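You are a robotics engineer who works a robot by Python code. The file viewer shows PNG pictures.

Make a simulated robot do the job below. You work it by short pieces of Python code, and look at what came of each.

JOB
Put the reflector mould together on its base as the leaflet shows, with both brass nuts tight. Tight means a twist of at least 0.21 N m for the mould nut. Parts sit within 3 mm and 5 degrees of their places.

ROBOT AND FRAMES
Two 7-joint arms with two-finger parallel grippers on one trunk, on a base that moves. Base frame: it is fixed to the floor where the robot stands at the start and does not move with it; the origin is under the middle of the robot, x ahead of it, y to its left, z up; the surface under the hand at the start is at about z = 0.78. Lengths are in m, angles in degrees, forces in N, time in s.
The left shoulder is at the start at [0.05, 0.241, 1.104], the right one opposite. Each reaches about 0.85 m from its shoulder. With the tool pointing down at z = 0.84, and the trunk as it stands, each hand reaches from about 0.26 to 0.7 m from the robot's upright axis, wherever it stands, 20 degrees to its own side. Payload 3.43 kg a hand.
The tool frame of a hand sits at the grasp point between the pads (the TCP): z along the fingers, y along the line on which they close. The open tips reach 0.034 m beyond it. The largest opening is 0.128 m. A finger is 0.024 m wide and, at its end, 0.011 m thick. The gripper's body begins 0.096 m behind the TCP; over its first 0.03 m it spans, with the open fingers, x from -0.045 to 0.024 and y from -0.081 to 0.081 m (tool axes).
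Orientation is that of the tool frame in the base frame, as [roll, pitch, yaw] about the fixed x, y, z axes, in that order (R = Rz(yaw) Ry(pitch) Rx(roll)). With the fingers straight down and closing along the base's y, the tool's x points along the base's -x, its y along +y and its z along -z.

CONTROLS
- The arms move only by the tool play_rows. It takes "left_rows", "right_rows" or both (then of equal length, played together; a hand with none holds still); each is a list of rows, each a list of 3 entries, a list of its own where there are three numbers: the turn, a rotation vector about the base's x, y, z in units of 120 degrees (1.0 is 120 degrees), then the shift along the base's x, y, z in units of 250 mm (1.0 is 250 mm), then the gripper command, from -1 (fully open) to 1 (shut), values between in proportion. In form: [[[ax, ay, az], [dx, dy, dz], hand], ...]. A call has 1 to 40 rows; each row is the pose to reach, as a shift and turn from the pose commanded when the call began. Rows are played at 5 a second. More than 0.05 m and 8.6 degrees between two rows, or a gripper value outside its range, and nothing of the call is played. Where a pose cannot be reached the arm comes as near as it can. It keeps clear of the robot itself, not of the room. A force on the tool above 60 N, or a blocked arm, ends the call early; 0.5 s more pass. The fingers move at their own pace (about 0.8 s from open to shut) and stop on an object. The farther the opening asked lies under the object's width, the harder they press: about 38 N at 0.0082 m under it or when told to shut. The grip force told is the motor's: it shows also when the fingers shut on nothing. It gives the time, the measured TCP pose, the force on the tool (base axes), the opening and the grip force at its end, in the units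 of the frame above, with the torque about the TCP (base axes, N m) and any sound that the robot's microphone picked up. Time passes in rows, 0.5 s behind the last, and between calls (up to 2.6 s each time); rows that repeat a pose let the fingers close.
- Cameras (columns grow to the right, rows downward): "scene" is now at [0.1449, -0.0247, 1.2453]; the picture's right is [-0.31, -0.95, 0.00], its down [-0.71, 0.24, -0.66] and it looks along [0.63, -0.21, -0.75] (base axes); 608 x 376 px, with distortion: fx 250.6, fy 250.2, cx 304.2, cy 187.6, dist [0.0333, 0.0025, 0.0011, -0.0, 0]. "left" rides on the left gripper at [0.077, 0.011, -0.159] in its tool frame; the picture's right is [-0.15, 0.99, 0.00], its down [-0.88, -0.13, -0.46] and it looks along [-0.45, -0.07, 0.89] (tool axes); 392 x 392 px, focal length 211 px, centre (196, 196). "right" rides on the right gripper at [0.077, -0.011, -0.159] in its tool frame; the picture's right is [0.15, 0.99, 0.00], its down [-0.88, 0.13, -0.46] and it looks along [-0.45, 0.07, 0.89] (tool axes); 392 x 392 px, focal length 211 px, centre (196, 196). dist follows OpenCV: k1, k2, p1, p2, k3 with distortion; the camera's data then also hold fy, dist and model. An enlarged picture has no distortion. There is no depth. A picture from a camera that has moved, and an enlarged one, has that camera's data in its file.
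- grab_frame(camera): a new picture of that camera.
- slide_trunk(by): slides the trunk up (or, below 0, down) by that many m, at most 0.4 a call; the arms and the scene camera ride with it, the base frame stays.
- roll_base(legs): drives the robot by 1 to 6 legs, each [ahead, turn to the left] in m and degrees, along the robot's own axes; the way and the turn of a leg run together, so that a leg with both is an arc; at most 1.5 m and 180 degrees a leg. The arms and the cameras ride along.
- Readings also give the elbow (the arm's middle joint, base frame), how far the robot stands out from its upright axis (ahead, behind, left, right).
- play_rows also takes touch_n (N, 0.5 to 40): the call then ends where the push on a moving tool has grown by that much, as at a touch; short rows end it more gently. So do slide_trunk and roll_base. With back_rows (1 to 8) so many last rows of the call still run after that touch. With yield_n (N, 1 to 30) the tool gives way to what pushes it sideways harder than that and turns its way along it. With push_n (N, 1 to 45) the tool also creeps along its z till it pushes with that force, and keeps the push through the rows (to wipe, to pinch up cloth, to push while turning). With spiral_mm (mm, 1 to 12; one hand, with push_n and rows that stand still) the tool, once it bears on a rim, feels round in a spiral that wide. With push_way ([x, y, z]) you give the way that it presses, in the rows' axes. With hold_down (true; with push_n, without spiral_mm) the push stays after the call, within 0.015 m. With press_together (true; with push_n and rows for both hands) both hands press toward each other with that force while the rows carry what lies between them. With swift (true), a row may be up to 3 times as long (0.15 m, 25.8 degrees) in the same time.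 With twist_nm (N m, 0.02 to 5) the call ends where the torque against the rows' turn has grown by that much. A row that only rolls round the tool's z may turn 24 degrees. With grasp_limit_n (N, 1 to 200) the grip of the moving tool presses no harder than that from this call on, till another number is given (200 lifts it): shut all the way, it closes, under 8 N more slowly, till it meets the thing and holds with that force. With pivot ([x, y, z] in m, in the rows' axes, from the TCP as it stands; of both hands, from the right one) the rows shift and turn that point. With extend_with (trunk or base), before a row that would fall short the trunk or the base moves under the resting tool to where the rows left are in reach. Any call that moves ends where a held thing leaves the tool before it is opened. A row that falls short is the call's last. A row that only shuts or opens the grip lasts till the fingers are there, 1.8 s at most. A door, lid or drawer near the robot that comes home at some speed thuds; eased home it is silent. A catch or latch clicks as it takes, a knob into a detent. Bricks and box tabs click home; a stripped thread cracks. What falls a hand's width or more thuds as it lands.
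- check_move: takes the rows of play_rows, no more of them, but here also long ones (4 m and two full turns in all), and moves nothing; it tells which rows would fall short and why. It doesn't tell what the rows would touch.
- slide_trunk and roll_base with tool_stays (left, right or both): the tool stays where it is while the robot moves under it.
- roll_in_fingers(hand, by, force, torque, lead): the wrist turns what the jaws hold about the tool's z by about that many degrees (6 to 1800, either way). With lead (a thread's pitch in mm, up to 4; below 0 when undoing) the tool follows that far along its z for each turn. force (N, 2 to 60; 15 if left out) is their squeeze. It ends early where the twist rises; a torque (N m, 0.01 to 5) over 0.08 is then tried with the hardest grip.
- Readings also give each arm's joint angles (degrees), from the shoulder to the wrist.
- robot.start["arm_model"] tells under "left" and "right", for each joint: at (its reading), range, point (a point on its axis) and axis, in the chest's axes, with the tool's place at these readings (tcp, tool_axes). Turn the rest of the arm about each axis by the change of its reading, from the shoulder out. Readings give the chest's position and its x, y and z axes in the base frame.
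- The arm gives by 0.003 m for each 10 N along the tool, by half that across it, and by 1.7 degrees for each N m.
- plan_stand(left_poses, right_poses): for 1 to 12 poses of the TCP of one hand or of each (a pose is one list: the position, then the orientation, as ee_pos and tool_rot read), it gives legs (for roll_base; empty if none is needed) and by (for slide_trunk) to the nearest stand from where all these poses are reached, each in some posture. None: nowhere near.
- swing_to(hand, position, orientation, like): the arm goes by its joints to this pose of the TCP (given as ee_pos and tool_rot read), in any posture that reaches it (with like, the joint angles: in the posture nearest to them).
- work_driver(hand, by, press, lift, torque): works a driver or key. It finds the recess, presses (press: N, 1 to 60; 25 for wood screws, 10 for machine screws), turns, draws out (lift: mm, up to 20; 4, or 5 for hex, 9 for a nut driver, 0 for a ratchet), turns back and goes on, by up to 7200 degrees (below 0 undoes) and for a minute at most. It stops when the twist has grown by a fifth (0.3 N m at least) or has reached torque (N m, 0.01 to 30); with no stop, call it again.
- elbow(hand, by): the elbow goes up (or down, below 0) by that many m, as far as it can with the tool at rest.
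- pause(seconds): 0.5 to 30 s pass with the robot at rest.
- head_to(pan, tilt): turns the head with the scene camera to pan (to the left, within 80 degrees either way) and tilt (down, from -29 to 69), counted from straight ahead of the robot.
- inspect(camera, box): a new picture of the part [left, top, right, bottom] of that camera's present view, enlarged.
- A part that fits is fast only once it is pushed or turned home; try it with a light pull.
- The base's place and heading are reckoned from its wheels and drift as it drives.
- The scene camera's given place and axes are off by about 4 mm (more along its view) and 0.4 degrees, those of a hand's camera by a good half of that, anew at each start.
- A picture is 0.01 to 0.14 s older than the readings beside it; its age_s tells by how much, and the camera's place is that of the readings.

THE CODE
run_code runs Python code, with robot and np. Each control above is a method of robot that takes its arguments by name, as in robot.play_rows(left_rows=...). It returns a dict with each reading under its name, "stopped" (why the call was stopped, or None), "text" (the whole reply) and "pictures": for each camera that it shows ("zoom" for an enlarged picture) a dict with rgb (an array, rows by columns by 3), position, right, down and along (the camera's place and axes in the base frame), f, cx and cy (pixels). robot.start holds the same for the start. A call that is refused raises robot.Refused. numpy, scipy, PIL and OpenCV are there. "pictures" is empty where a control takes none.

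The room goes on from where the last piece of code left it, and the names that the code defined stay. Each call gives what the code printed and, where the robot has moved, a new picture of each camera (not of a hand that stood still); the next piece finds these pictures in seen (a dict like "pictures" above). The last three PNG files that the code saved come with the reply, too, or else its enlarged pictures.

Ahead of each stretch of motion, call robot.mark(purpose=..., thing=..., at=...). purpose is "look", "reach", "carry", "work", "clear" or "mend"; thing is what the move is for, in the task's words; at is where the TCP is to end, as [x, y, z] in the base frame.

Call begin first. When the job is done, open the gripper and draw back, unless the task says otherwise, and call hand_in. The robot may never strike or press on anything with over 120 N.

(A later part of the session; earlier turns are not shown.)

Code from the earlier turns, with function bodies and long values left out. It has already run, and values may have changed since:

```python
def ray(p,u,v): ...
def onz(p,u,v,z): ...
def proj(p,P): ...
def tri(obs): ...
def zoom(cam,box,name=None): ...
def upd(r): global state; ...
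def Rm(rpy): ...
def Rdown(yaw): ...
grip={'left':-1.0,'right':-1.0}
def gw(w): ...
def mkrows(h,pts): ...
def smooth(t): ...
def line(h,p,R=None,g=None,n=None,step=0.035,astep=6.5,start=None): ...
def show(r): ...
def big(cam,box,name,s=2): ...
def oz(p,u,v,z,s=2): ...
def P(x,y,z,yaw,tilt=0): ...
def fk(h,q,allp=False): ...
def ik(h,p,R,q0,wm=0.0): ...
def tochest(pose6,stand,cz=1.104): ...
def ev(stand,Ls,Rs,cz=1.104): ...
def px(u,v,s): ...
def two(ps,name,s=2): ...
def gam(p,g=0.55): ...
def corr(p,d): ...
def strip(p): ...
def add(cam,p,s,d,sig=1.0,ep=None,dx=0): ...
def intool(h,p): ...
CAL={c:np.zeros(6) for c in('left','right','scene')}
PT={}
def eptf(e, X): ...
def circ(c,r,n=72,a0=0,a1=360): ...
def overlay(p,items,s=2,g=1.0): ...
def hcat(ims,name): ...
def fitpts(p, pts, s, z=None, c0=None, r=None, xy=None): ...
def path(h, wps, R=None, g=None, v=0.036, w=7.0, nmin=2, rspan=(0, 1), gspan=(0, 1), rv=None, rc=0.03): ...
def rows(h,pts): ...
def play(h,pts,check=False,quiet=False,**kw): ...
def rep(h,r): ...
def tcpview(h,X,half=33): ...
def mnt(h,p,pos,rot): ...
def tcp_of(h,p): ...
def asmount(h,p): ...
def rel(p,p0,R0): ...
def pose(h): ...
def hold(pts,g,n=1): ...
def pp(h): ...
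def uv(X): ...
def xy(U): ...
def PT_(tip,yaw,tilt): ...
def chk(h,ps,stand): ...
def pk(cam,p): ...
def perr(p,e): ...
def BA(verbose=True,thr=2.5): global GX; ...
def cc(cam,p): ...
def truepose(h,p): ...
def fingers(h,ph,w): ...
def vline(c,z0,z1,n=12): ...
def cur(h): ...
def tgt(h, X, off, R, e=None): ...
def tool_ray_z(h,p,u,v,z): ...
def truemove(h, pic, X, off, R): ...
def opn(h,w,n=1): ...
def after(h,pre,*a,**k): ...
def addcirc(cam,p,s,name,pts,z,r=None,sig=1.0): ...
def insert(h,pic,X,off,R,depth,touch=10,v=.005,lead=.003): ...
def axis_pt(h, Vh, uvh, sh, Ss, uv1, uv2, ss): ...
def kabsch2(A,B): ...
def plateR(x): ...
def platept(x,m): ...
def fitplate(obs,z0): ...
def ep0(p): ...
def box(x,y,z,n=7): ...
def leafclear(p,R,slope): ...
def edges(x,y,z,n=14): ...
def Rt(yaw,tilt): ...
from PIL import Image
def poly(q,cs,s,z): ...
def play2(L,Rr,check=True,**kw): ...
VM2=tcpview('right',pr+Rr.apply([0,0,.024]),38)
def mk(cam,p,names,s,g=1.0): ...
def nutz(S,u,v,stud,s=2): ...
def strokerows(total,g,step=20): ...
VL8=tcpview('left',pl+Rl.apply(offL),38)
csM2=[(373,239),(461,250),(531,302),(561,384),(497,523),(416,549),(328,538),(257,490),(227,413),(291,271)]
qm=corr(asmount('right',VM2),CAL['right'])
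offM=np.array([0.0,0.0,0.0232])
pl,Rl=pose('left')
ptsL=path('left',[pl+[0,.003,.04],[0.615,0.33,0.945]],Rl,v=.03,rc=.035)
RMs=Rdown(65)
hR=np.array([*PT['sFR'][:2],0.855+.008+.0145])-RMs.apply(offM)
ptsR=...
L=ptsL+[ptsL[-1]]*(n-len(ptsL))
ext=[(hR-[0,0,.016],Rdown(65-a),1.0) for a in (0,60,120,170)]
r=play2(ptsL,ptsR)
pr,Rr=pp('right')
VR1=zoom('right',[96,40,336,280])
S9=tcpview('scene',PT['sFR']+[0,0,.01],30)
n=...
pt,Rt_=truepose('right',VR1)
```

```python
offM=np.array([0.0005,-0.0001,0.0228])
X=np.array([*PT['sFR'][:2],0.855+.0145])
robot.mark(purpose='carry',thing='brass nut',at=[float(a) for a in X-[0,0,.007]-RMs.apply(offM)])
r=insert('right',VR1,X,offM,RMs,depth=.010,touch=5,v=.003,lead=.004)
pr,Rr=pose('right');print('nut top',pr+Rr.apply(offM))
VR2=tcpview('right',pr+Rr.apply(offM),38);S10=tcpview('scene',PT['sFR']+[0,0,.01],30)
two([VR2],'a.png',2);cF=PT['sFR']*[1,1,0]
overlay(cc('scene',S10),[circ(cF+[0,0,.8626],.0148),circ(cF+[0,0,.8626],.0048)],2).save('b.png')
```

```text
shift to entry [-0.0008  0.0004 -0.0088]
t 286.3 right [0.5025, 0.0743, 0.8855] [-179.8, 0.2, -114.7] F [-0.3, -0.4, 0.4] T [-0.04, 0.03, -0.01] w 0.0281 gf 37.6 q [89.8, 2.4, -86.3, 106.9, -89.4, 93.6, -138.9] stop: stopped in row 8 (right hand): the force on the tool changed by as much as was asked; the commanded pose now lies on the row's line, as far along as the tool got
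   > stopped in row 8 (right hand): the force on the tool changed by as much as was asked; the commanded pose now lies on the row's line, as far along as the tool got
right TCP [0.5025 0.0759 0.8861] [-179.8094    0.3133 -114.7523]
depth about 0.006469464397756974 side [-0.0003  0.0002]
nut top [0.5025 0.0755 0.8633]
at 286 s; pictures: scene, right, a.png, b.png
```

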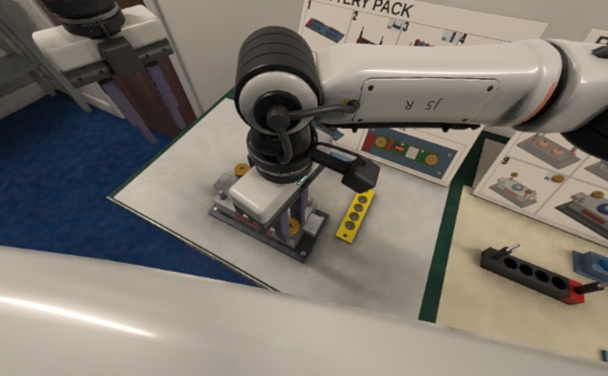

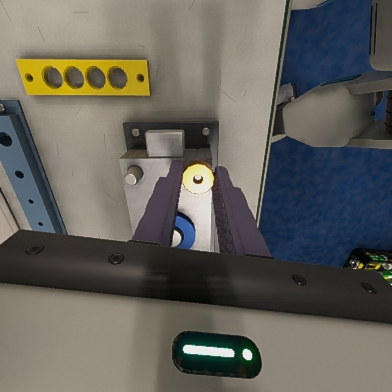

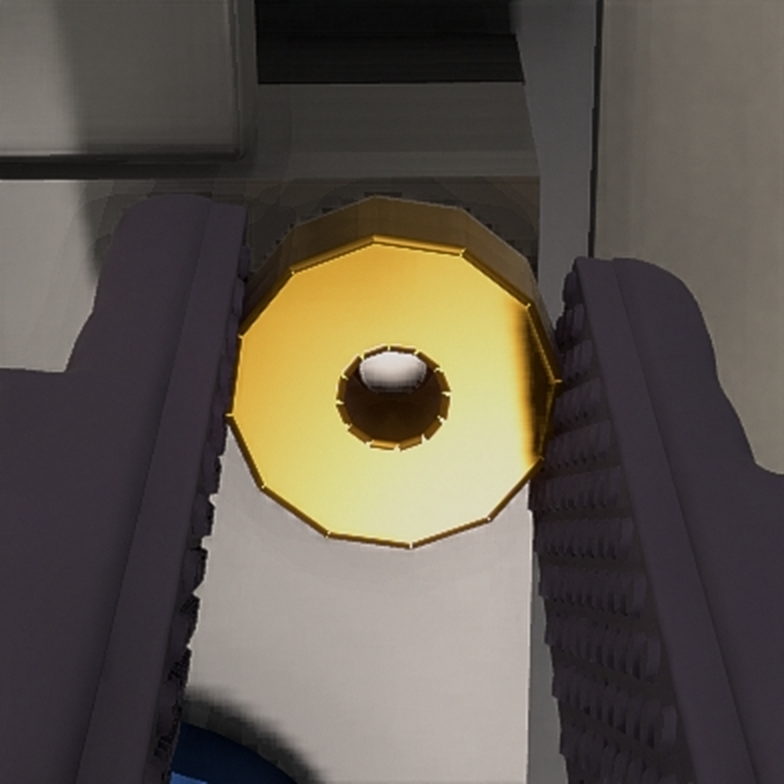

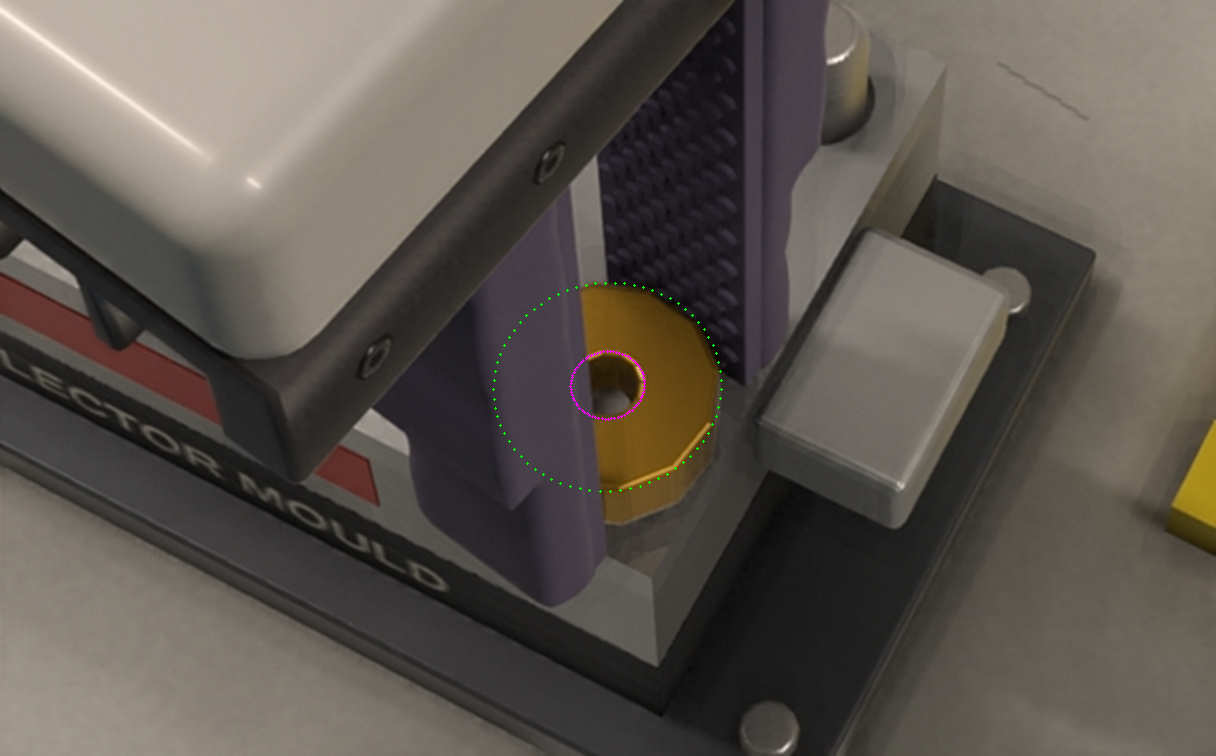

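```python
rw=strokerows(270,1.0,step=22.5)
t=robot.check_move(right_rows=rw)['text'];print(t)
assert t.startswith('every row')
robot.mark(purpose='work',thing='brass nut',at=[0.5028,0.0739,0.8845])
r=upd(robot.play_rows(right_rows=rw,push_n=4,twist_nm=.15));rep('right',r);print(r['right_elbow'])
pr,Rr=pp('right')
VR3=tcpview('right',pr+Rr.apply(offM),38);S11=tcpview('scene',PT['sFR']+[0,0,.01],30)
two([VR3],'a.png',2)
overlay(cc('scene',S11),[circ(cF+[0,0,.8617],.0148),circ(cF+[0,0,.8617],.0048)],2).save('b.png')
```

```text
every row is in reach
t 289.6 right [0.5013, 0.0742, 0.8837] [-179.8, 0.2, -24.9] F [-3.0, -1.1, 2.0] T [0.01, 0.04, 0.03] w 0.0281 gf 38.3 q [91.9, 2.7, -88.2, 106.8, -87.6, 91.0, 131.0] stop: None
[0.566, -0.2208, 1.1149]
right TCP [0.5002 0.075  0.8849] [-179.8568    0.1942  -24.9433]
at 290 s; pictures: scene, right, a.png, b.png
```

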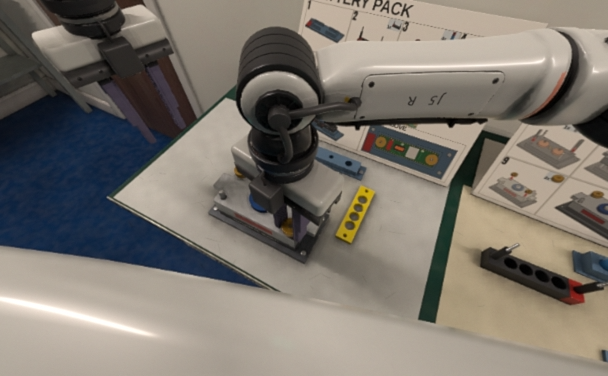

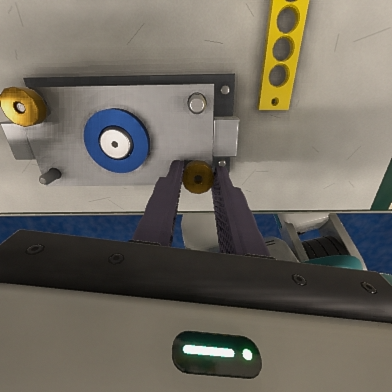

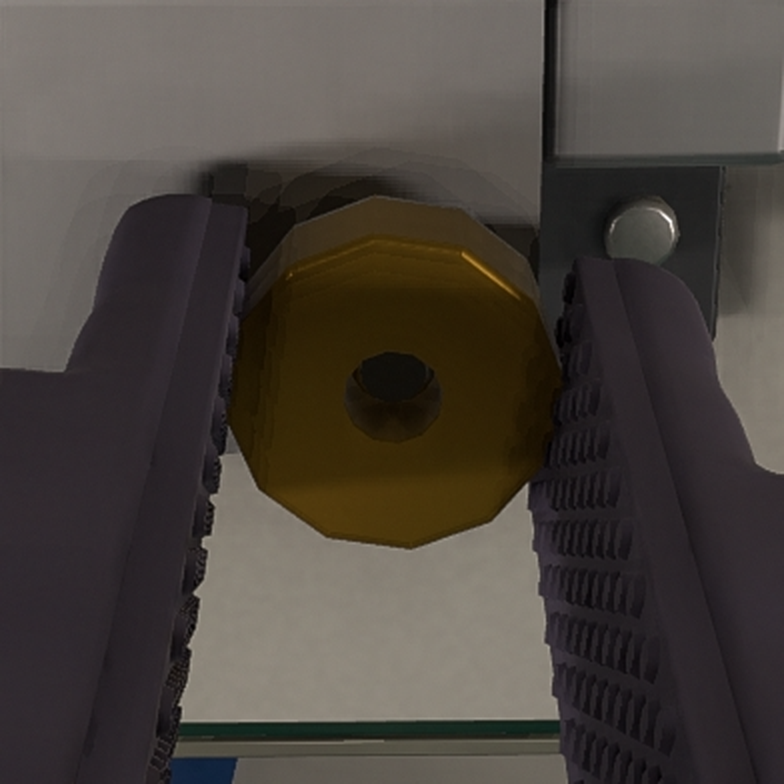

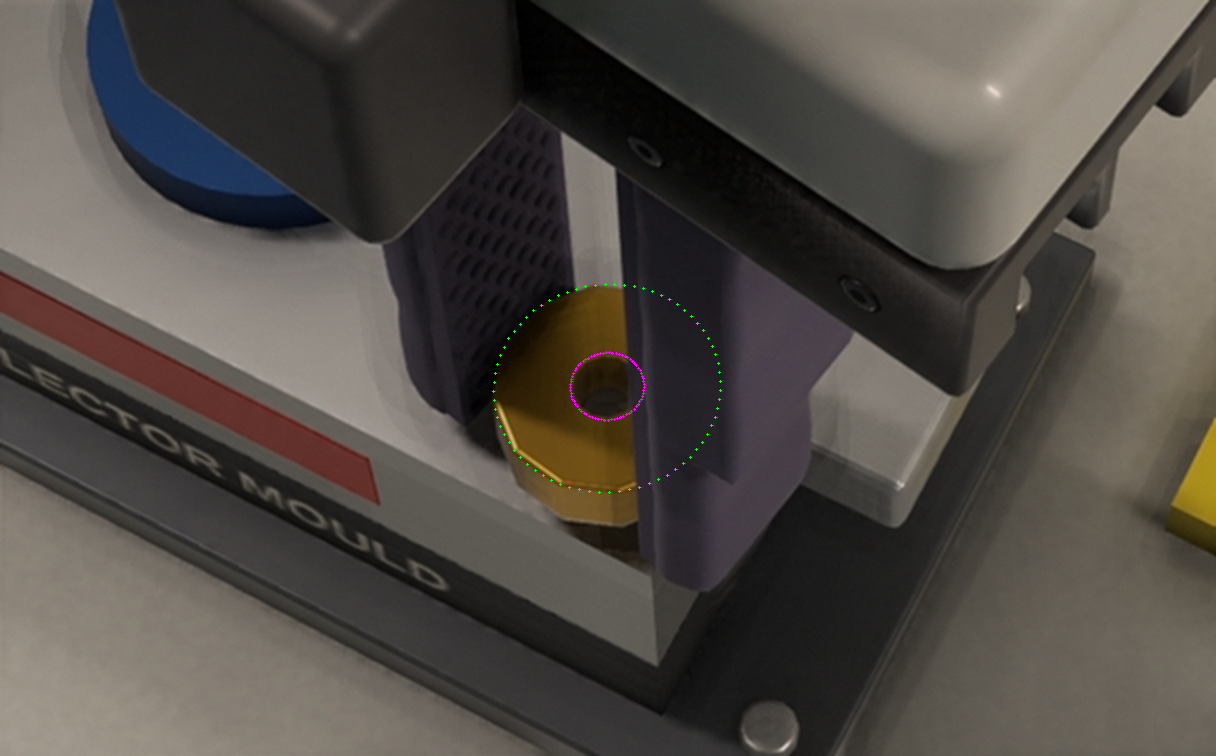

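```python
inc=np.r_[8,[254/11]*11,8];A=np.cumsum(inc)
def cycle(h,dz):
    go=gw(.040)
    back=[[[0,0,0],[0,0,0],go]]+[[[0,0,float(a/120)],[0,0,0],go] for a in A[:-1]]+[[[0,0,270/120],[0,0,dz/.25],go],[[0,0,270/120],[0,0,dz/.25],1.0]]
    r=upd(robot.play_rows(**{h+'_rows':back}));rep(h,r)
    if r['stopped'] or abs(r[h+'_width']-.028)>.002: return r,False
    r=upd(robot.play_rows(**{h+'_rows':[[[0,0,float(-a/120)],[0,0,0],1.0] for a in A]},twist_nm=.15));rep(h,r)
    return r,not r['stopped']
robot.mark(purpose='work',thing='brass nut',at=[0.5028,0.0739,0.8815])
for k in range(3):
    r,ok=cycle('right',-.0003 if k==0 else -.00094)
    if not ok: break
pr,Rr=pp('right')
VR4=tcpview('right',pr+Rr.apply(offM),38);S12=tcpview('scene',PT['sFR']+[0,0,.01],30)
two([VR4],'a.png',2)
overlay(cc('scene',S12),[circ(cF+[0,0,.8589],.0148),circ(cF+[0,0,.8589],.0048)],2).save('b.png')
```

```text
t 293.7 right [0.503, 0.0735, 0.8835] [-179.8, 0.1, -114.5] F [-2.1, 1.1, 0.1] T [-0.04, 0.01, -0.01] w 0.0281 gf 38.3 q [90.0, 2.3, -86.8, 106.7, -89.3, 93.2, -139.2] stop: None
t 296.7 right [0.5025, 0.074, 0.8822] [-179.8, 0.1, -24.4] F [-3.4, 1.1, 0.7] T [0.0, 0.01, 0.01] w 0.0281 gf 38.7 q [92.3, 2.7, -88.9, 106.9, -87.5, 90.3, 130.5] stop: None
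t 300.8 right [0.5032, 0.073, 0.8821] [-179.6, 0.1, -114.6] F [-0.5, 1.1, -0.2] T [0.05, 0.03, 0.02] w 0.0281 gf 37.4 q [90.1, 2.4, -87.1, 106.9, -89.4, 92.8, -138.9] stop: None
t 303.8 right [0.5022, 0.0751, 0.8797] [-179.7, 0.2, -24.8] F [-3.4, 2.2, 0.0] T [-0.08, 0.03, 0.02] w 0.0281 gf 37.8 q [91.1, 2.8, -88.3, 107.0, -88.4, 90.9, 130.7] stop: None
t 307.9 right [0.5026, 0.0752, 0.8797] [179.9, 0.2, -114.5] F [-3.6, 1.4, 0.3] T [0.05, 0.08, 0.06] w 0.0281 gf 37.9 q [89.6, 2.6, -87.1, 106.9, -89.6, 92.6, -139.3] stop: None
t 311.0 right [0.5008, 0.074, 0.8798] [-179.8, 0.0, -24.7] F [-2.1, 0.1, 0.4] T [0.04, -0.1, 0.04] w 0.0281 gf 38.2 q [91.2, 2.5, -88.0, 106.9, -88.4, 91.5, 130.9] stop: None
right TCP [0.5012 0.0759 0.881 ] [-179.8291    0.0195  -24.6703]
at 311 s; pictures: scene, right, a.png, b.png
```

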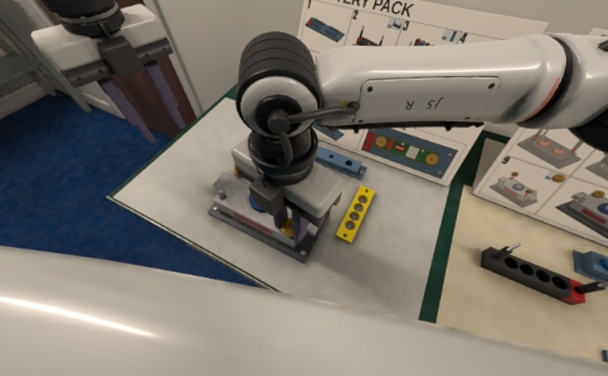

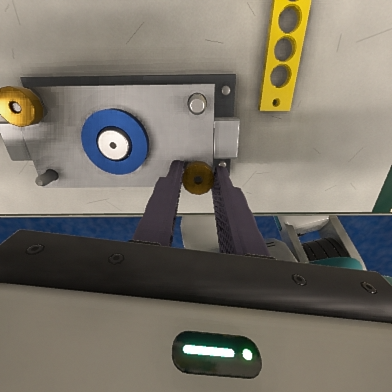

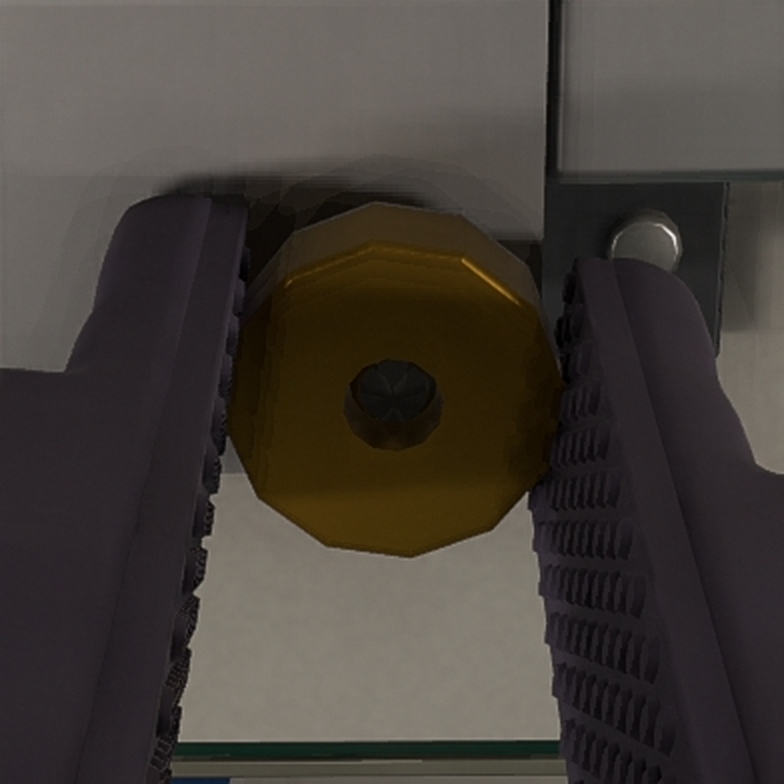

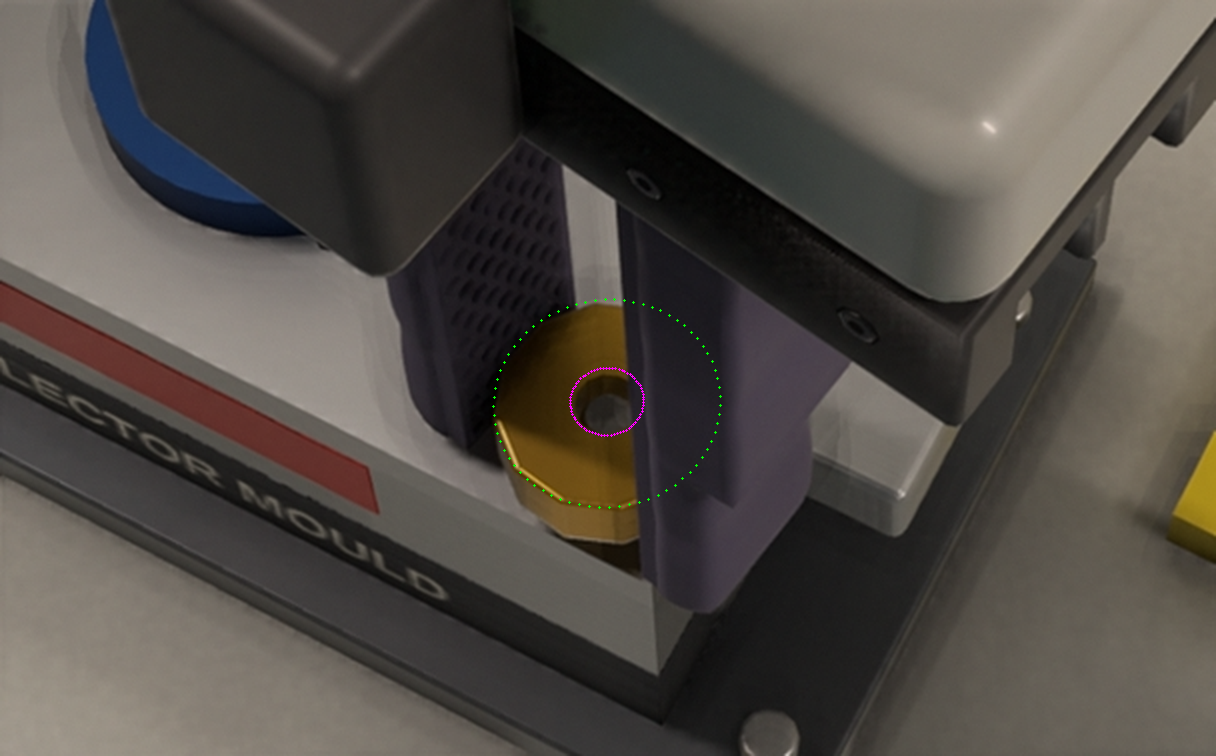

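```python
robot.mark(purpose='work',thing='brass nut',at=[0.5028,0.0739,0.8795])
r=upd(robot.roll_in_fingers(hand='right',by=900,force=15,torque=.32,lead=1.0));rep('right',r);print(r['right_elbow'])
grip['right']=gw(r['right_width'])
pr,Rr=pp('right')
VR5=tcpview('right',pr+Rr.apply(offM),38);S13=tcpview('scene',PT['sFR']+[0,0,.01],30)
two([VR5],'a.png',2)
overlay(cc('scene',S13),[circ(cF+[0,0,.8573],.0148),circ(cF+[0,0,.8573],.0048)],2).save('b.png')
```

```text
t 355.4 right [0.501, 0.0744, 0.8788] [179.9, -0.7, 49.1] F [0.3, -0.3, -0.4] T [-0.03, 0.0, -0.02] w 0.0447 gf 0.0 q [91.2, 2.8, -88.4, 107.6, -89.0, 90.9, 57.6] stop: the twist at the wrist rose to the torque asked for
   > fingers rolled: 463.0
   > strokes: 5
   > stopped: the twist at the wrist rose to the torque asked for
[0.5654, -0.2198, 1.108]
right TCP [0.5007 0.0743 0.8784] [179.8155  -0.6669  48.9703]
at 355 s; pictures: scene, right, a.png, b.png
```

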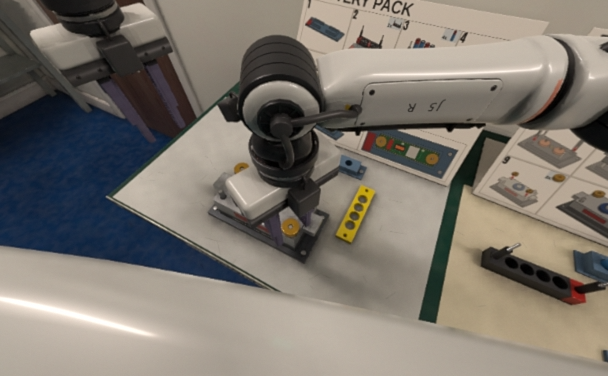

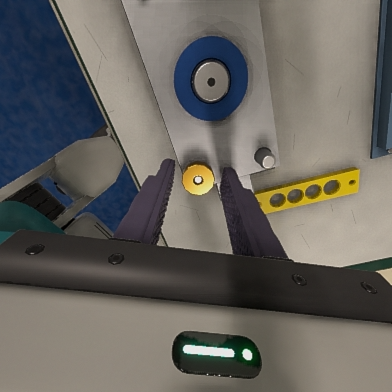

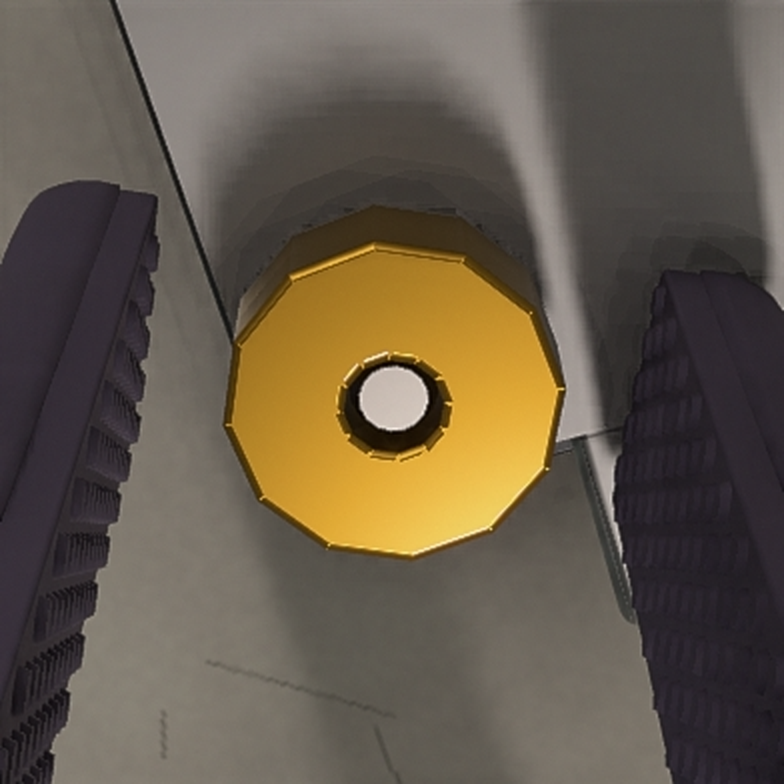

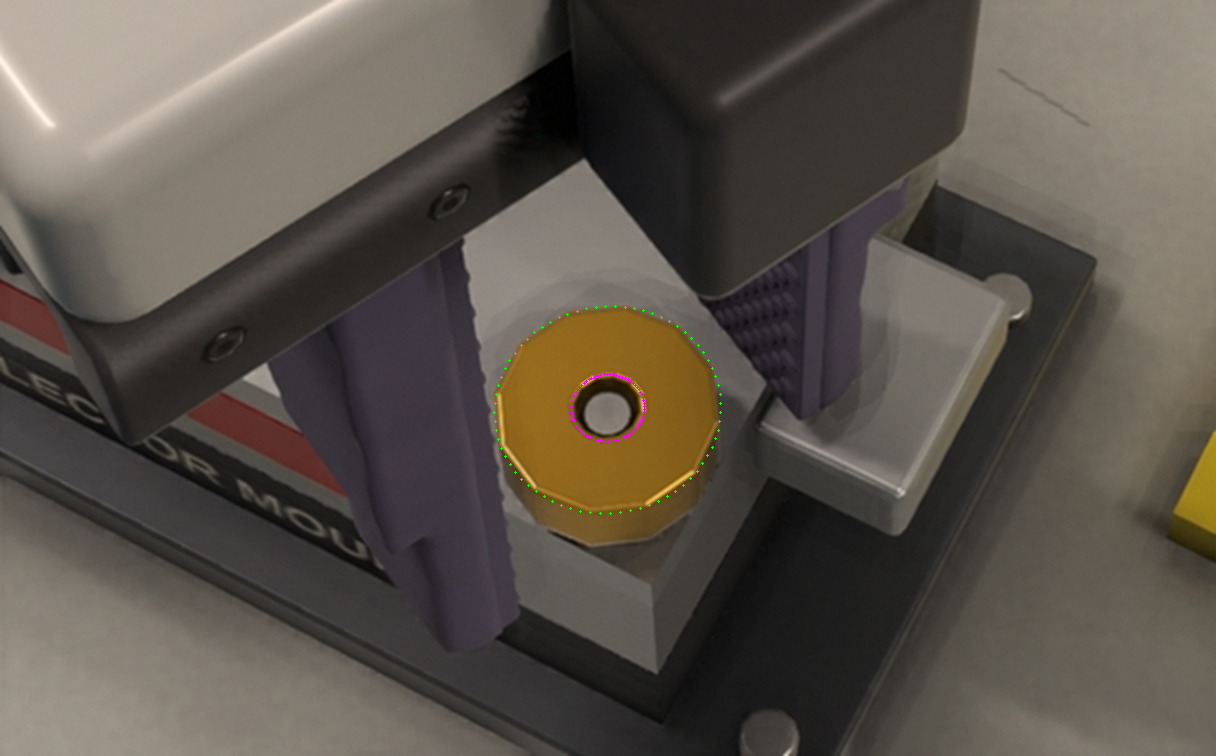

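```python
VR6=tcpview('right',pr+Rr.apply(offM),33)
def crop(p,u,v,r=40,s=8): return Image.fromarray(p['rgb'][v-r:v+r,u-r:u+r]).resize((2*r*s,2*r*s),Image.BICUBIC)
hcat([crop(VL8,195,197),crop(VR5,197,202)],'a.png')
# fingertip height from the scene picture: lowest corner of the near finger
q=cc('scene',S13)
tips=[pr+Rr.apply([x,y,.034]) for x in(-.012,.012) for y in(-.0335,-.0225,.0225,.0335)]
print(np.round([t[2] for t in tips],4))
overlay(q,[np.array(tips),np.array(tips)*[1,1,0]+[0,0,.8428]],2).save('b.png')
```

```text
[0.8441 0.8441 0.8443 0.8443 0.8444 0.8444 0.8446 0.8446]
at 355 s; pictures: a.png, b.png
```

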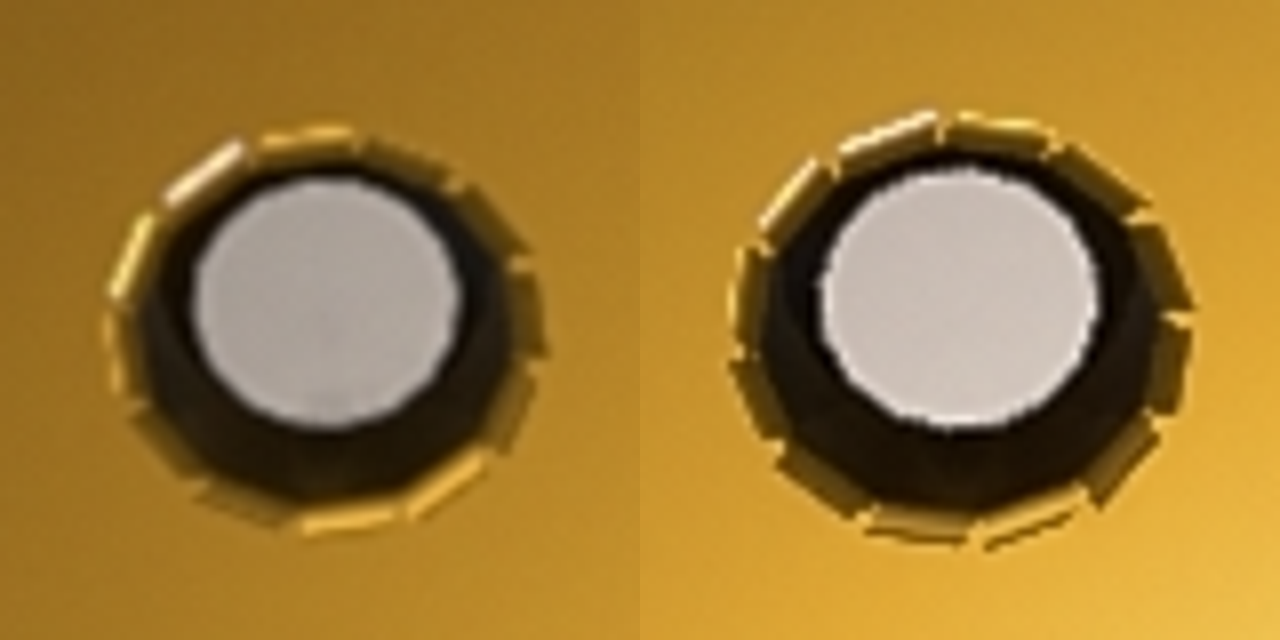

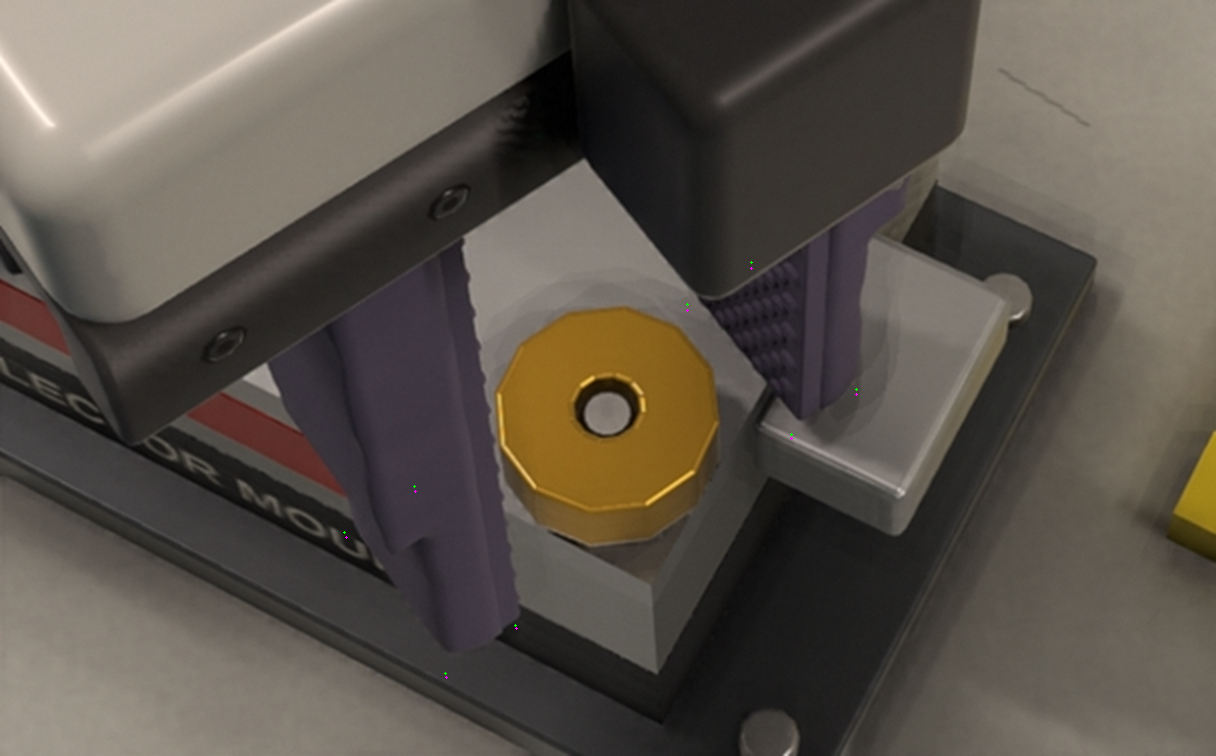

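```python
pr,Rr=pose('right')
end=[0.545,-0.14,0.975]
pts=path('right',[pr+[0,-.002,.06],end],Rr,gw(.08),v=.032,gspan=(.25,.9),rc=.04)
robot.mark(purpose='clear',thing='reflector mould',at=end)
r=play('right',pts,check=True)
SF=tcpview('scene',PT['Pcen'],48);two([SF],'a.png',2)
S=robot.grab_frame(camera='scene')['pictures']['scene'];two([S],'b.png',2)
print(r['left_width'],r['right_width'])
```

```text
t 358.1 right [0.5447, -0.1399, 0.9737] [180.0, -0.5, 49.1] F [0.0, -0.8, 0.2] T [0.02, -0.04, -0.01] w 0.0797 gf 0.1 q [99.3, 44.1, -77.2, 123.9, -73.8, 101.6, 35.0] stop: None
0.0442 0.0797
at 358 s; pictures: scene, right, a.png, b.png
```

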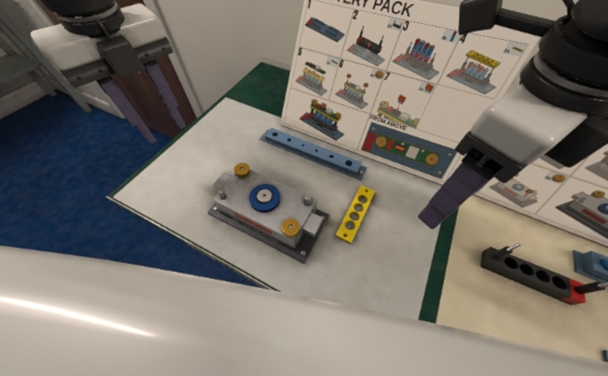

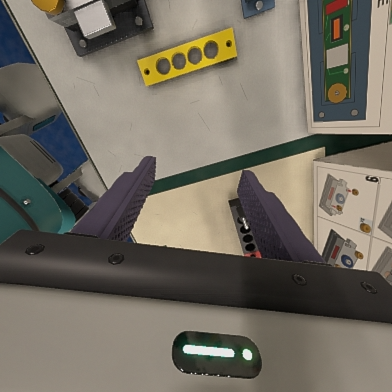

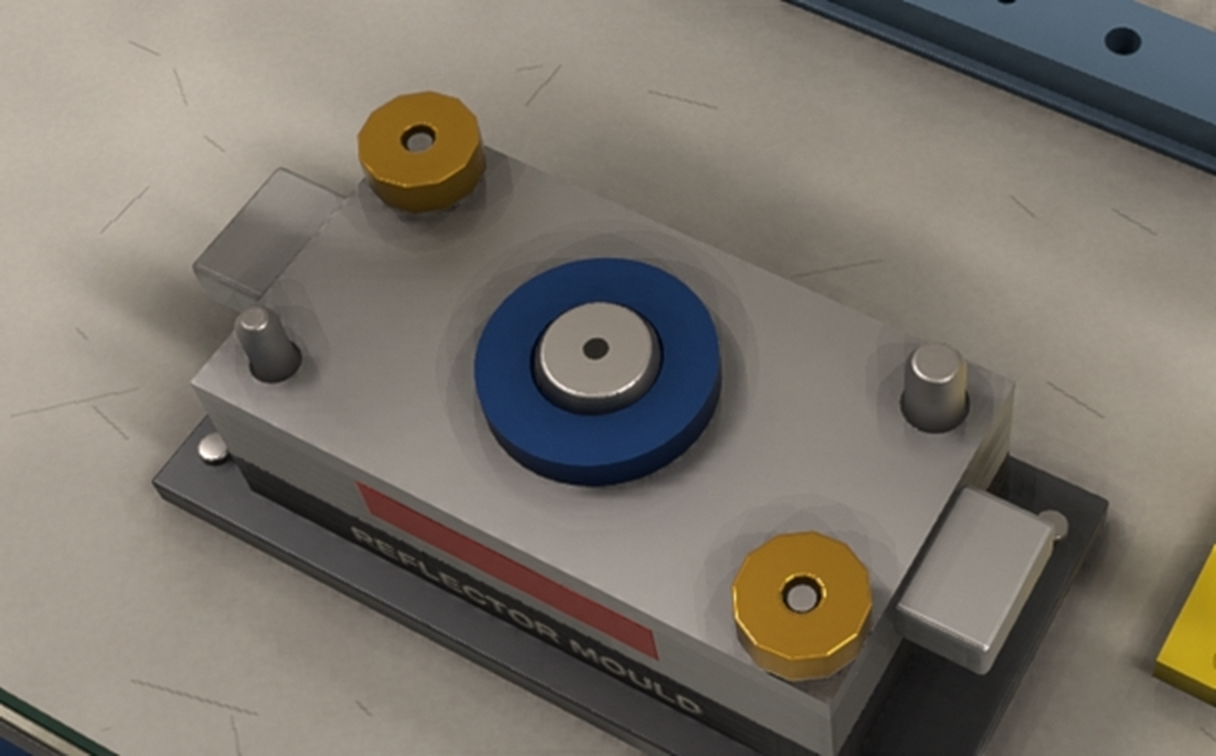

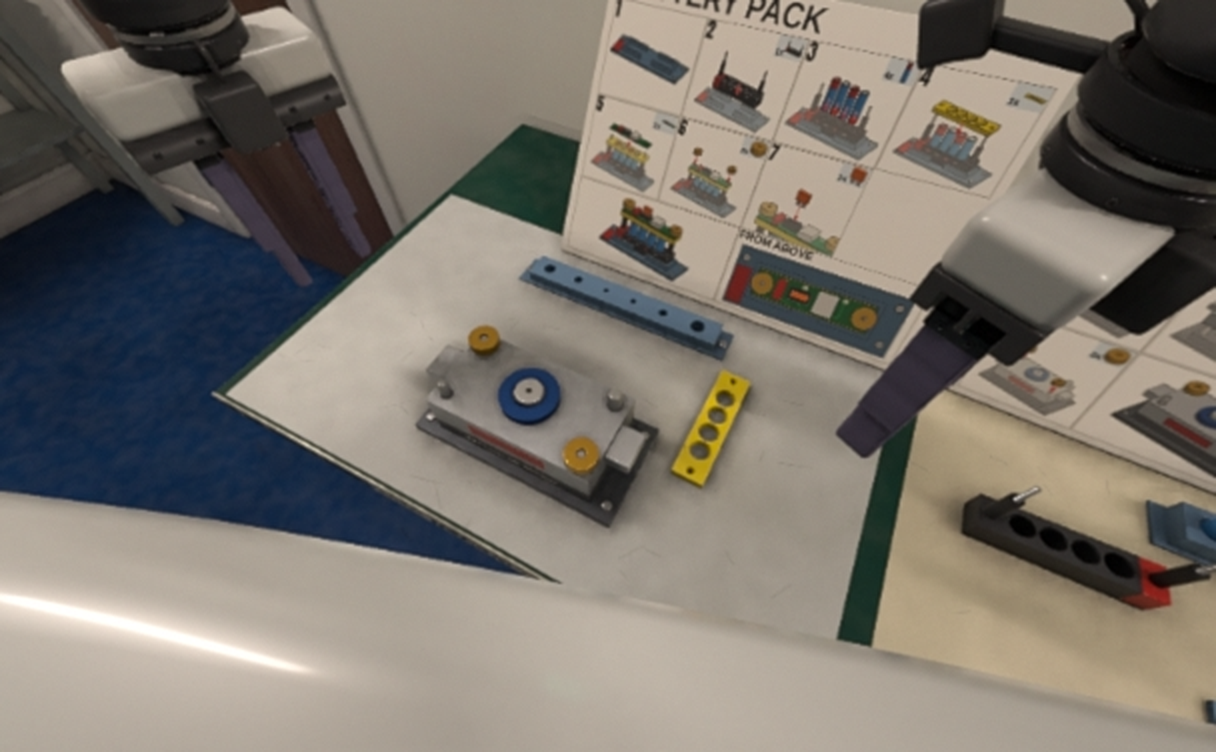

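Request:
hand_in()

```text
Handed in.
```

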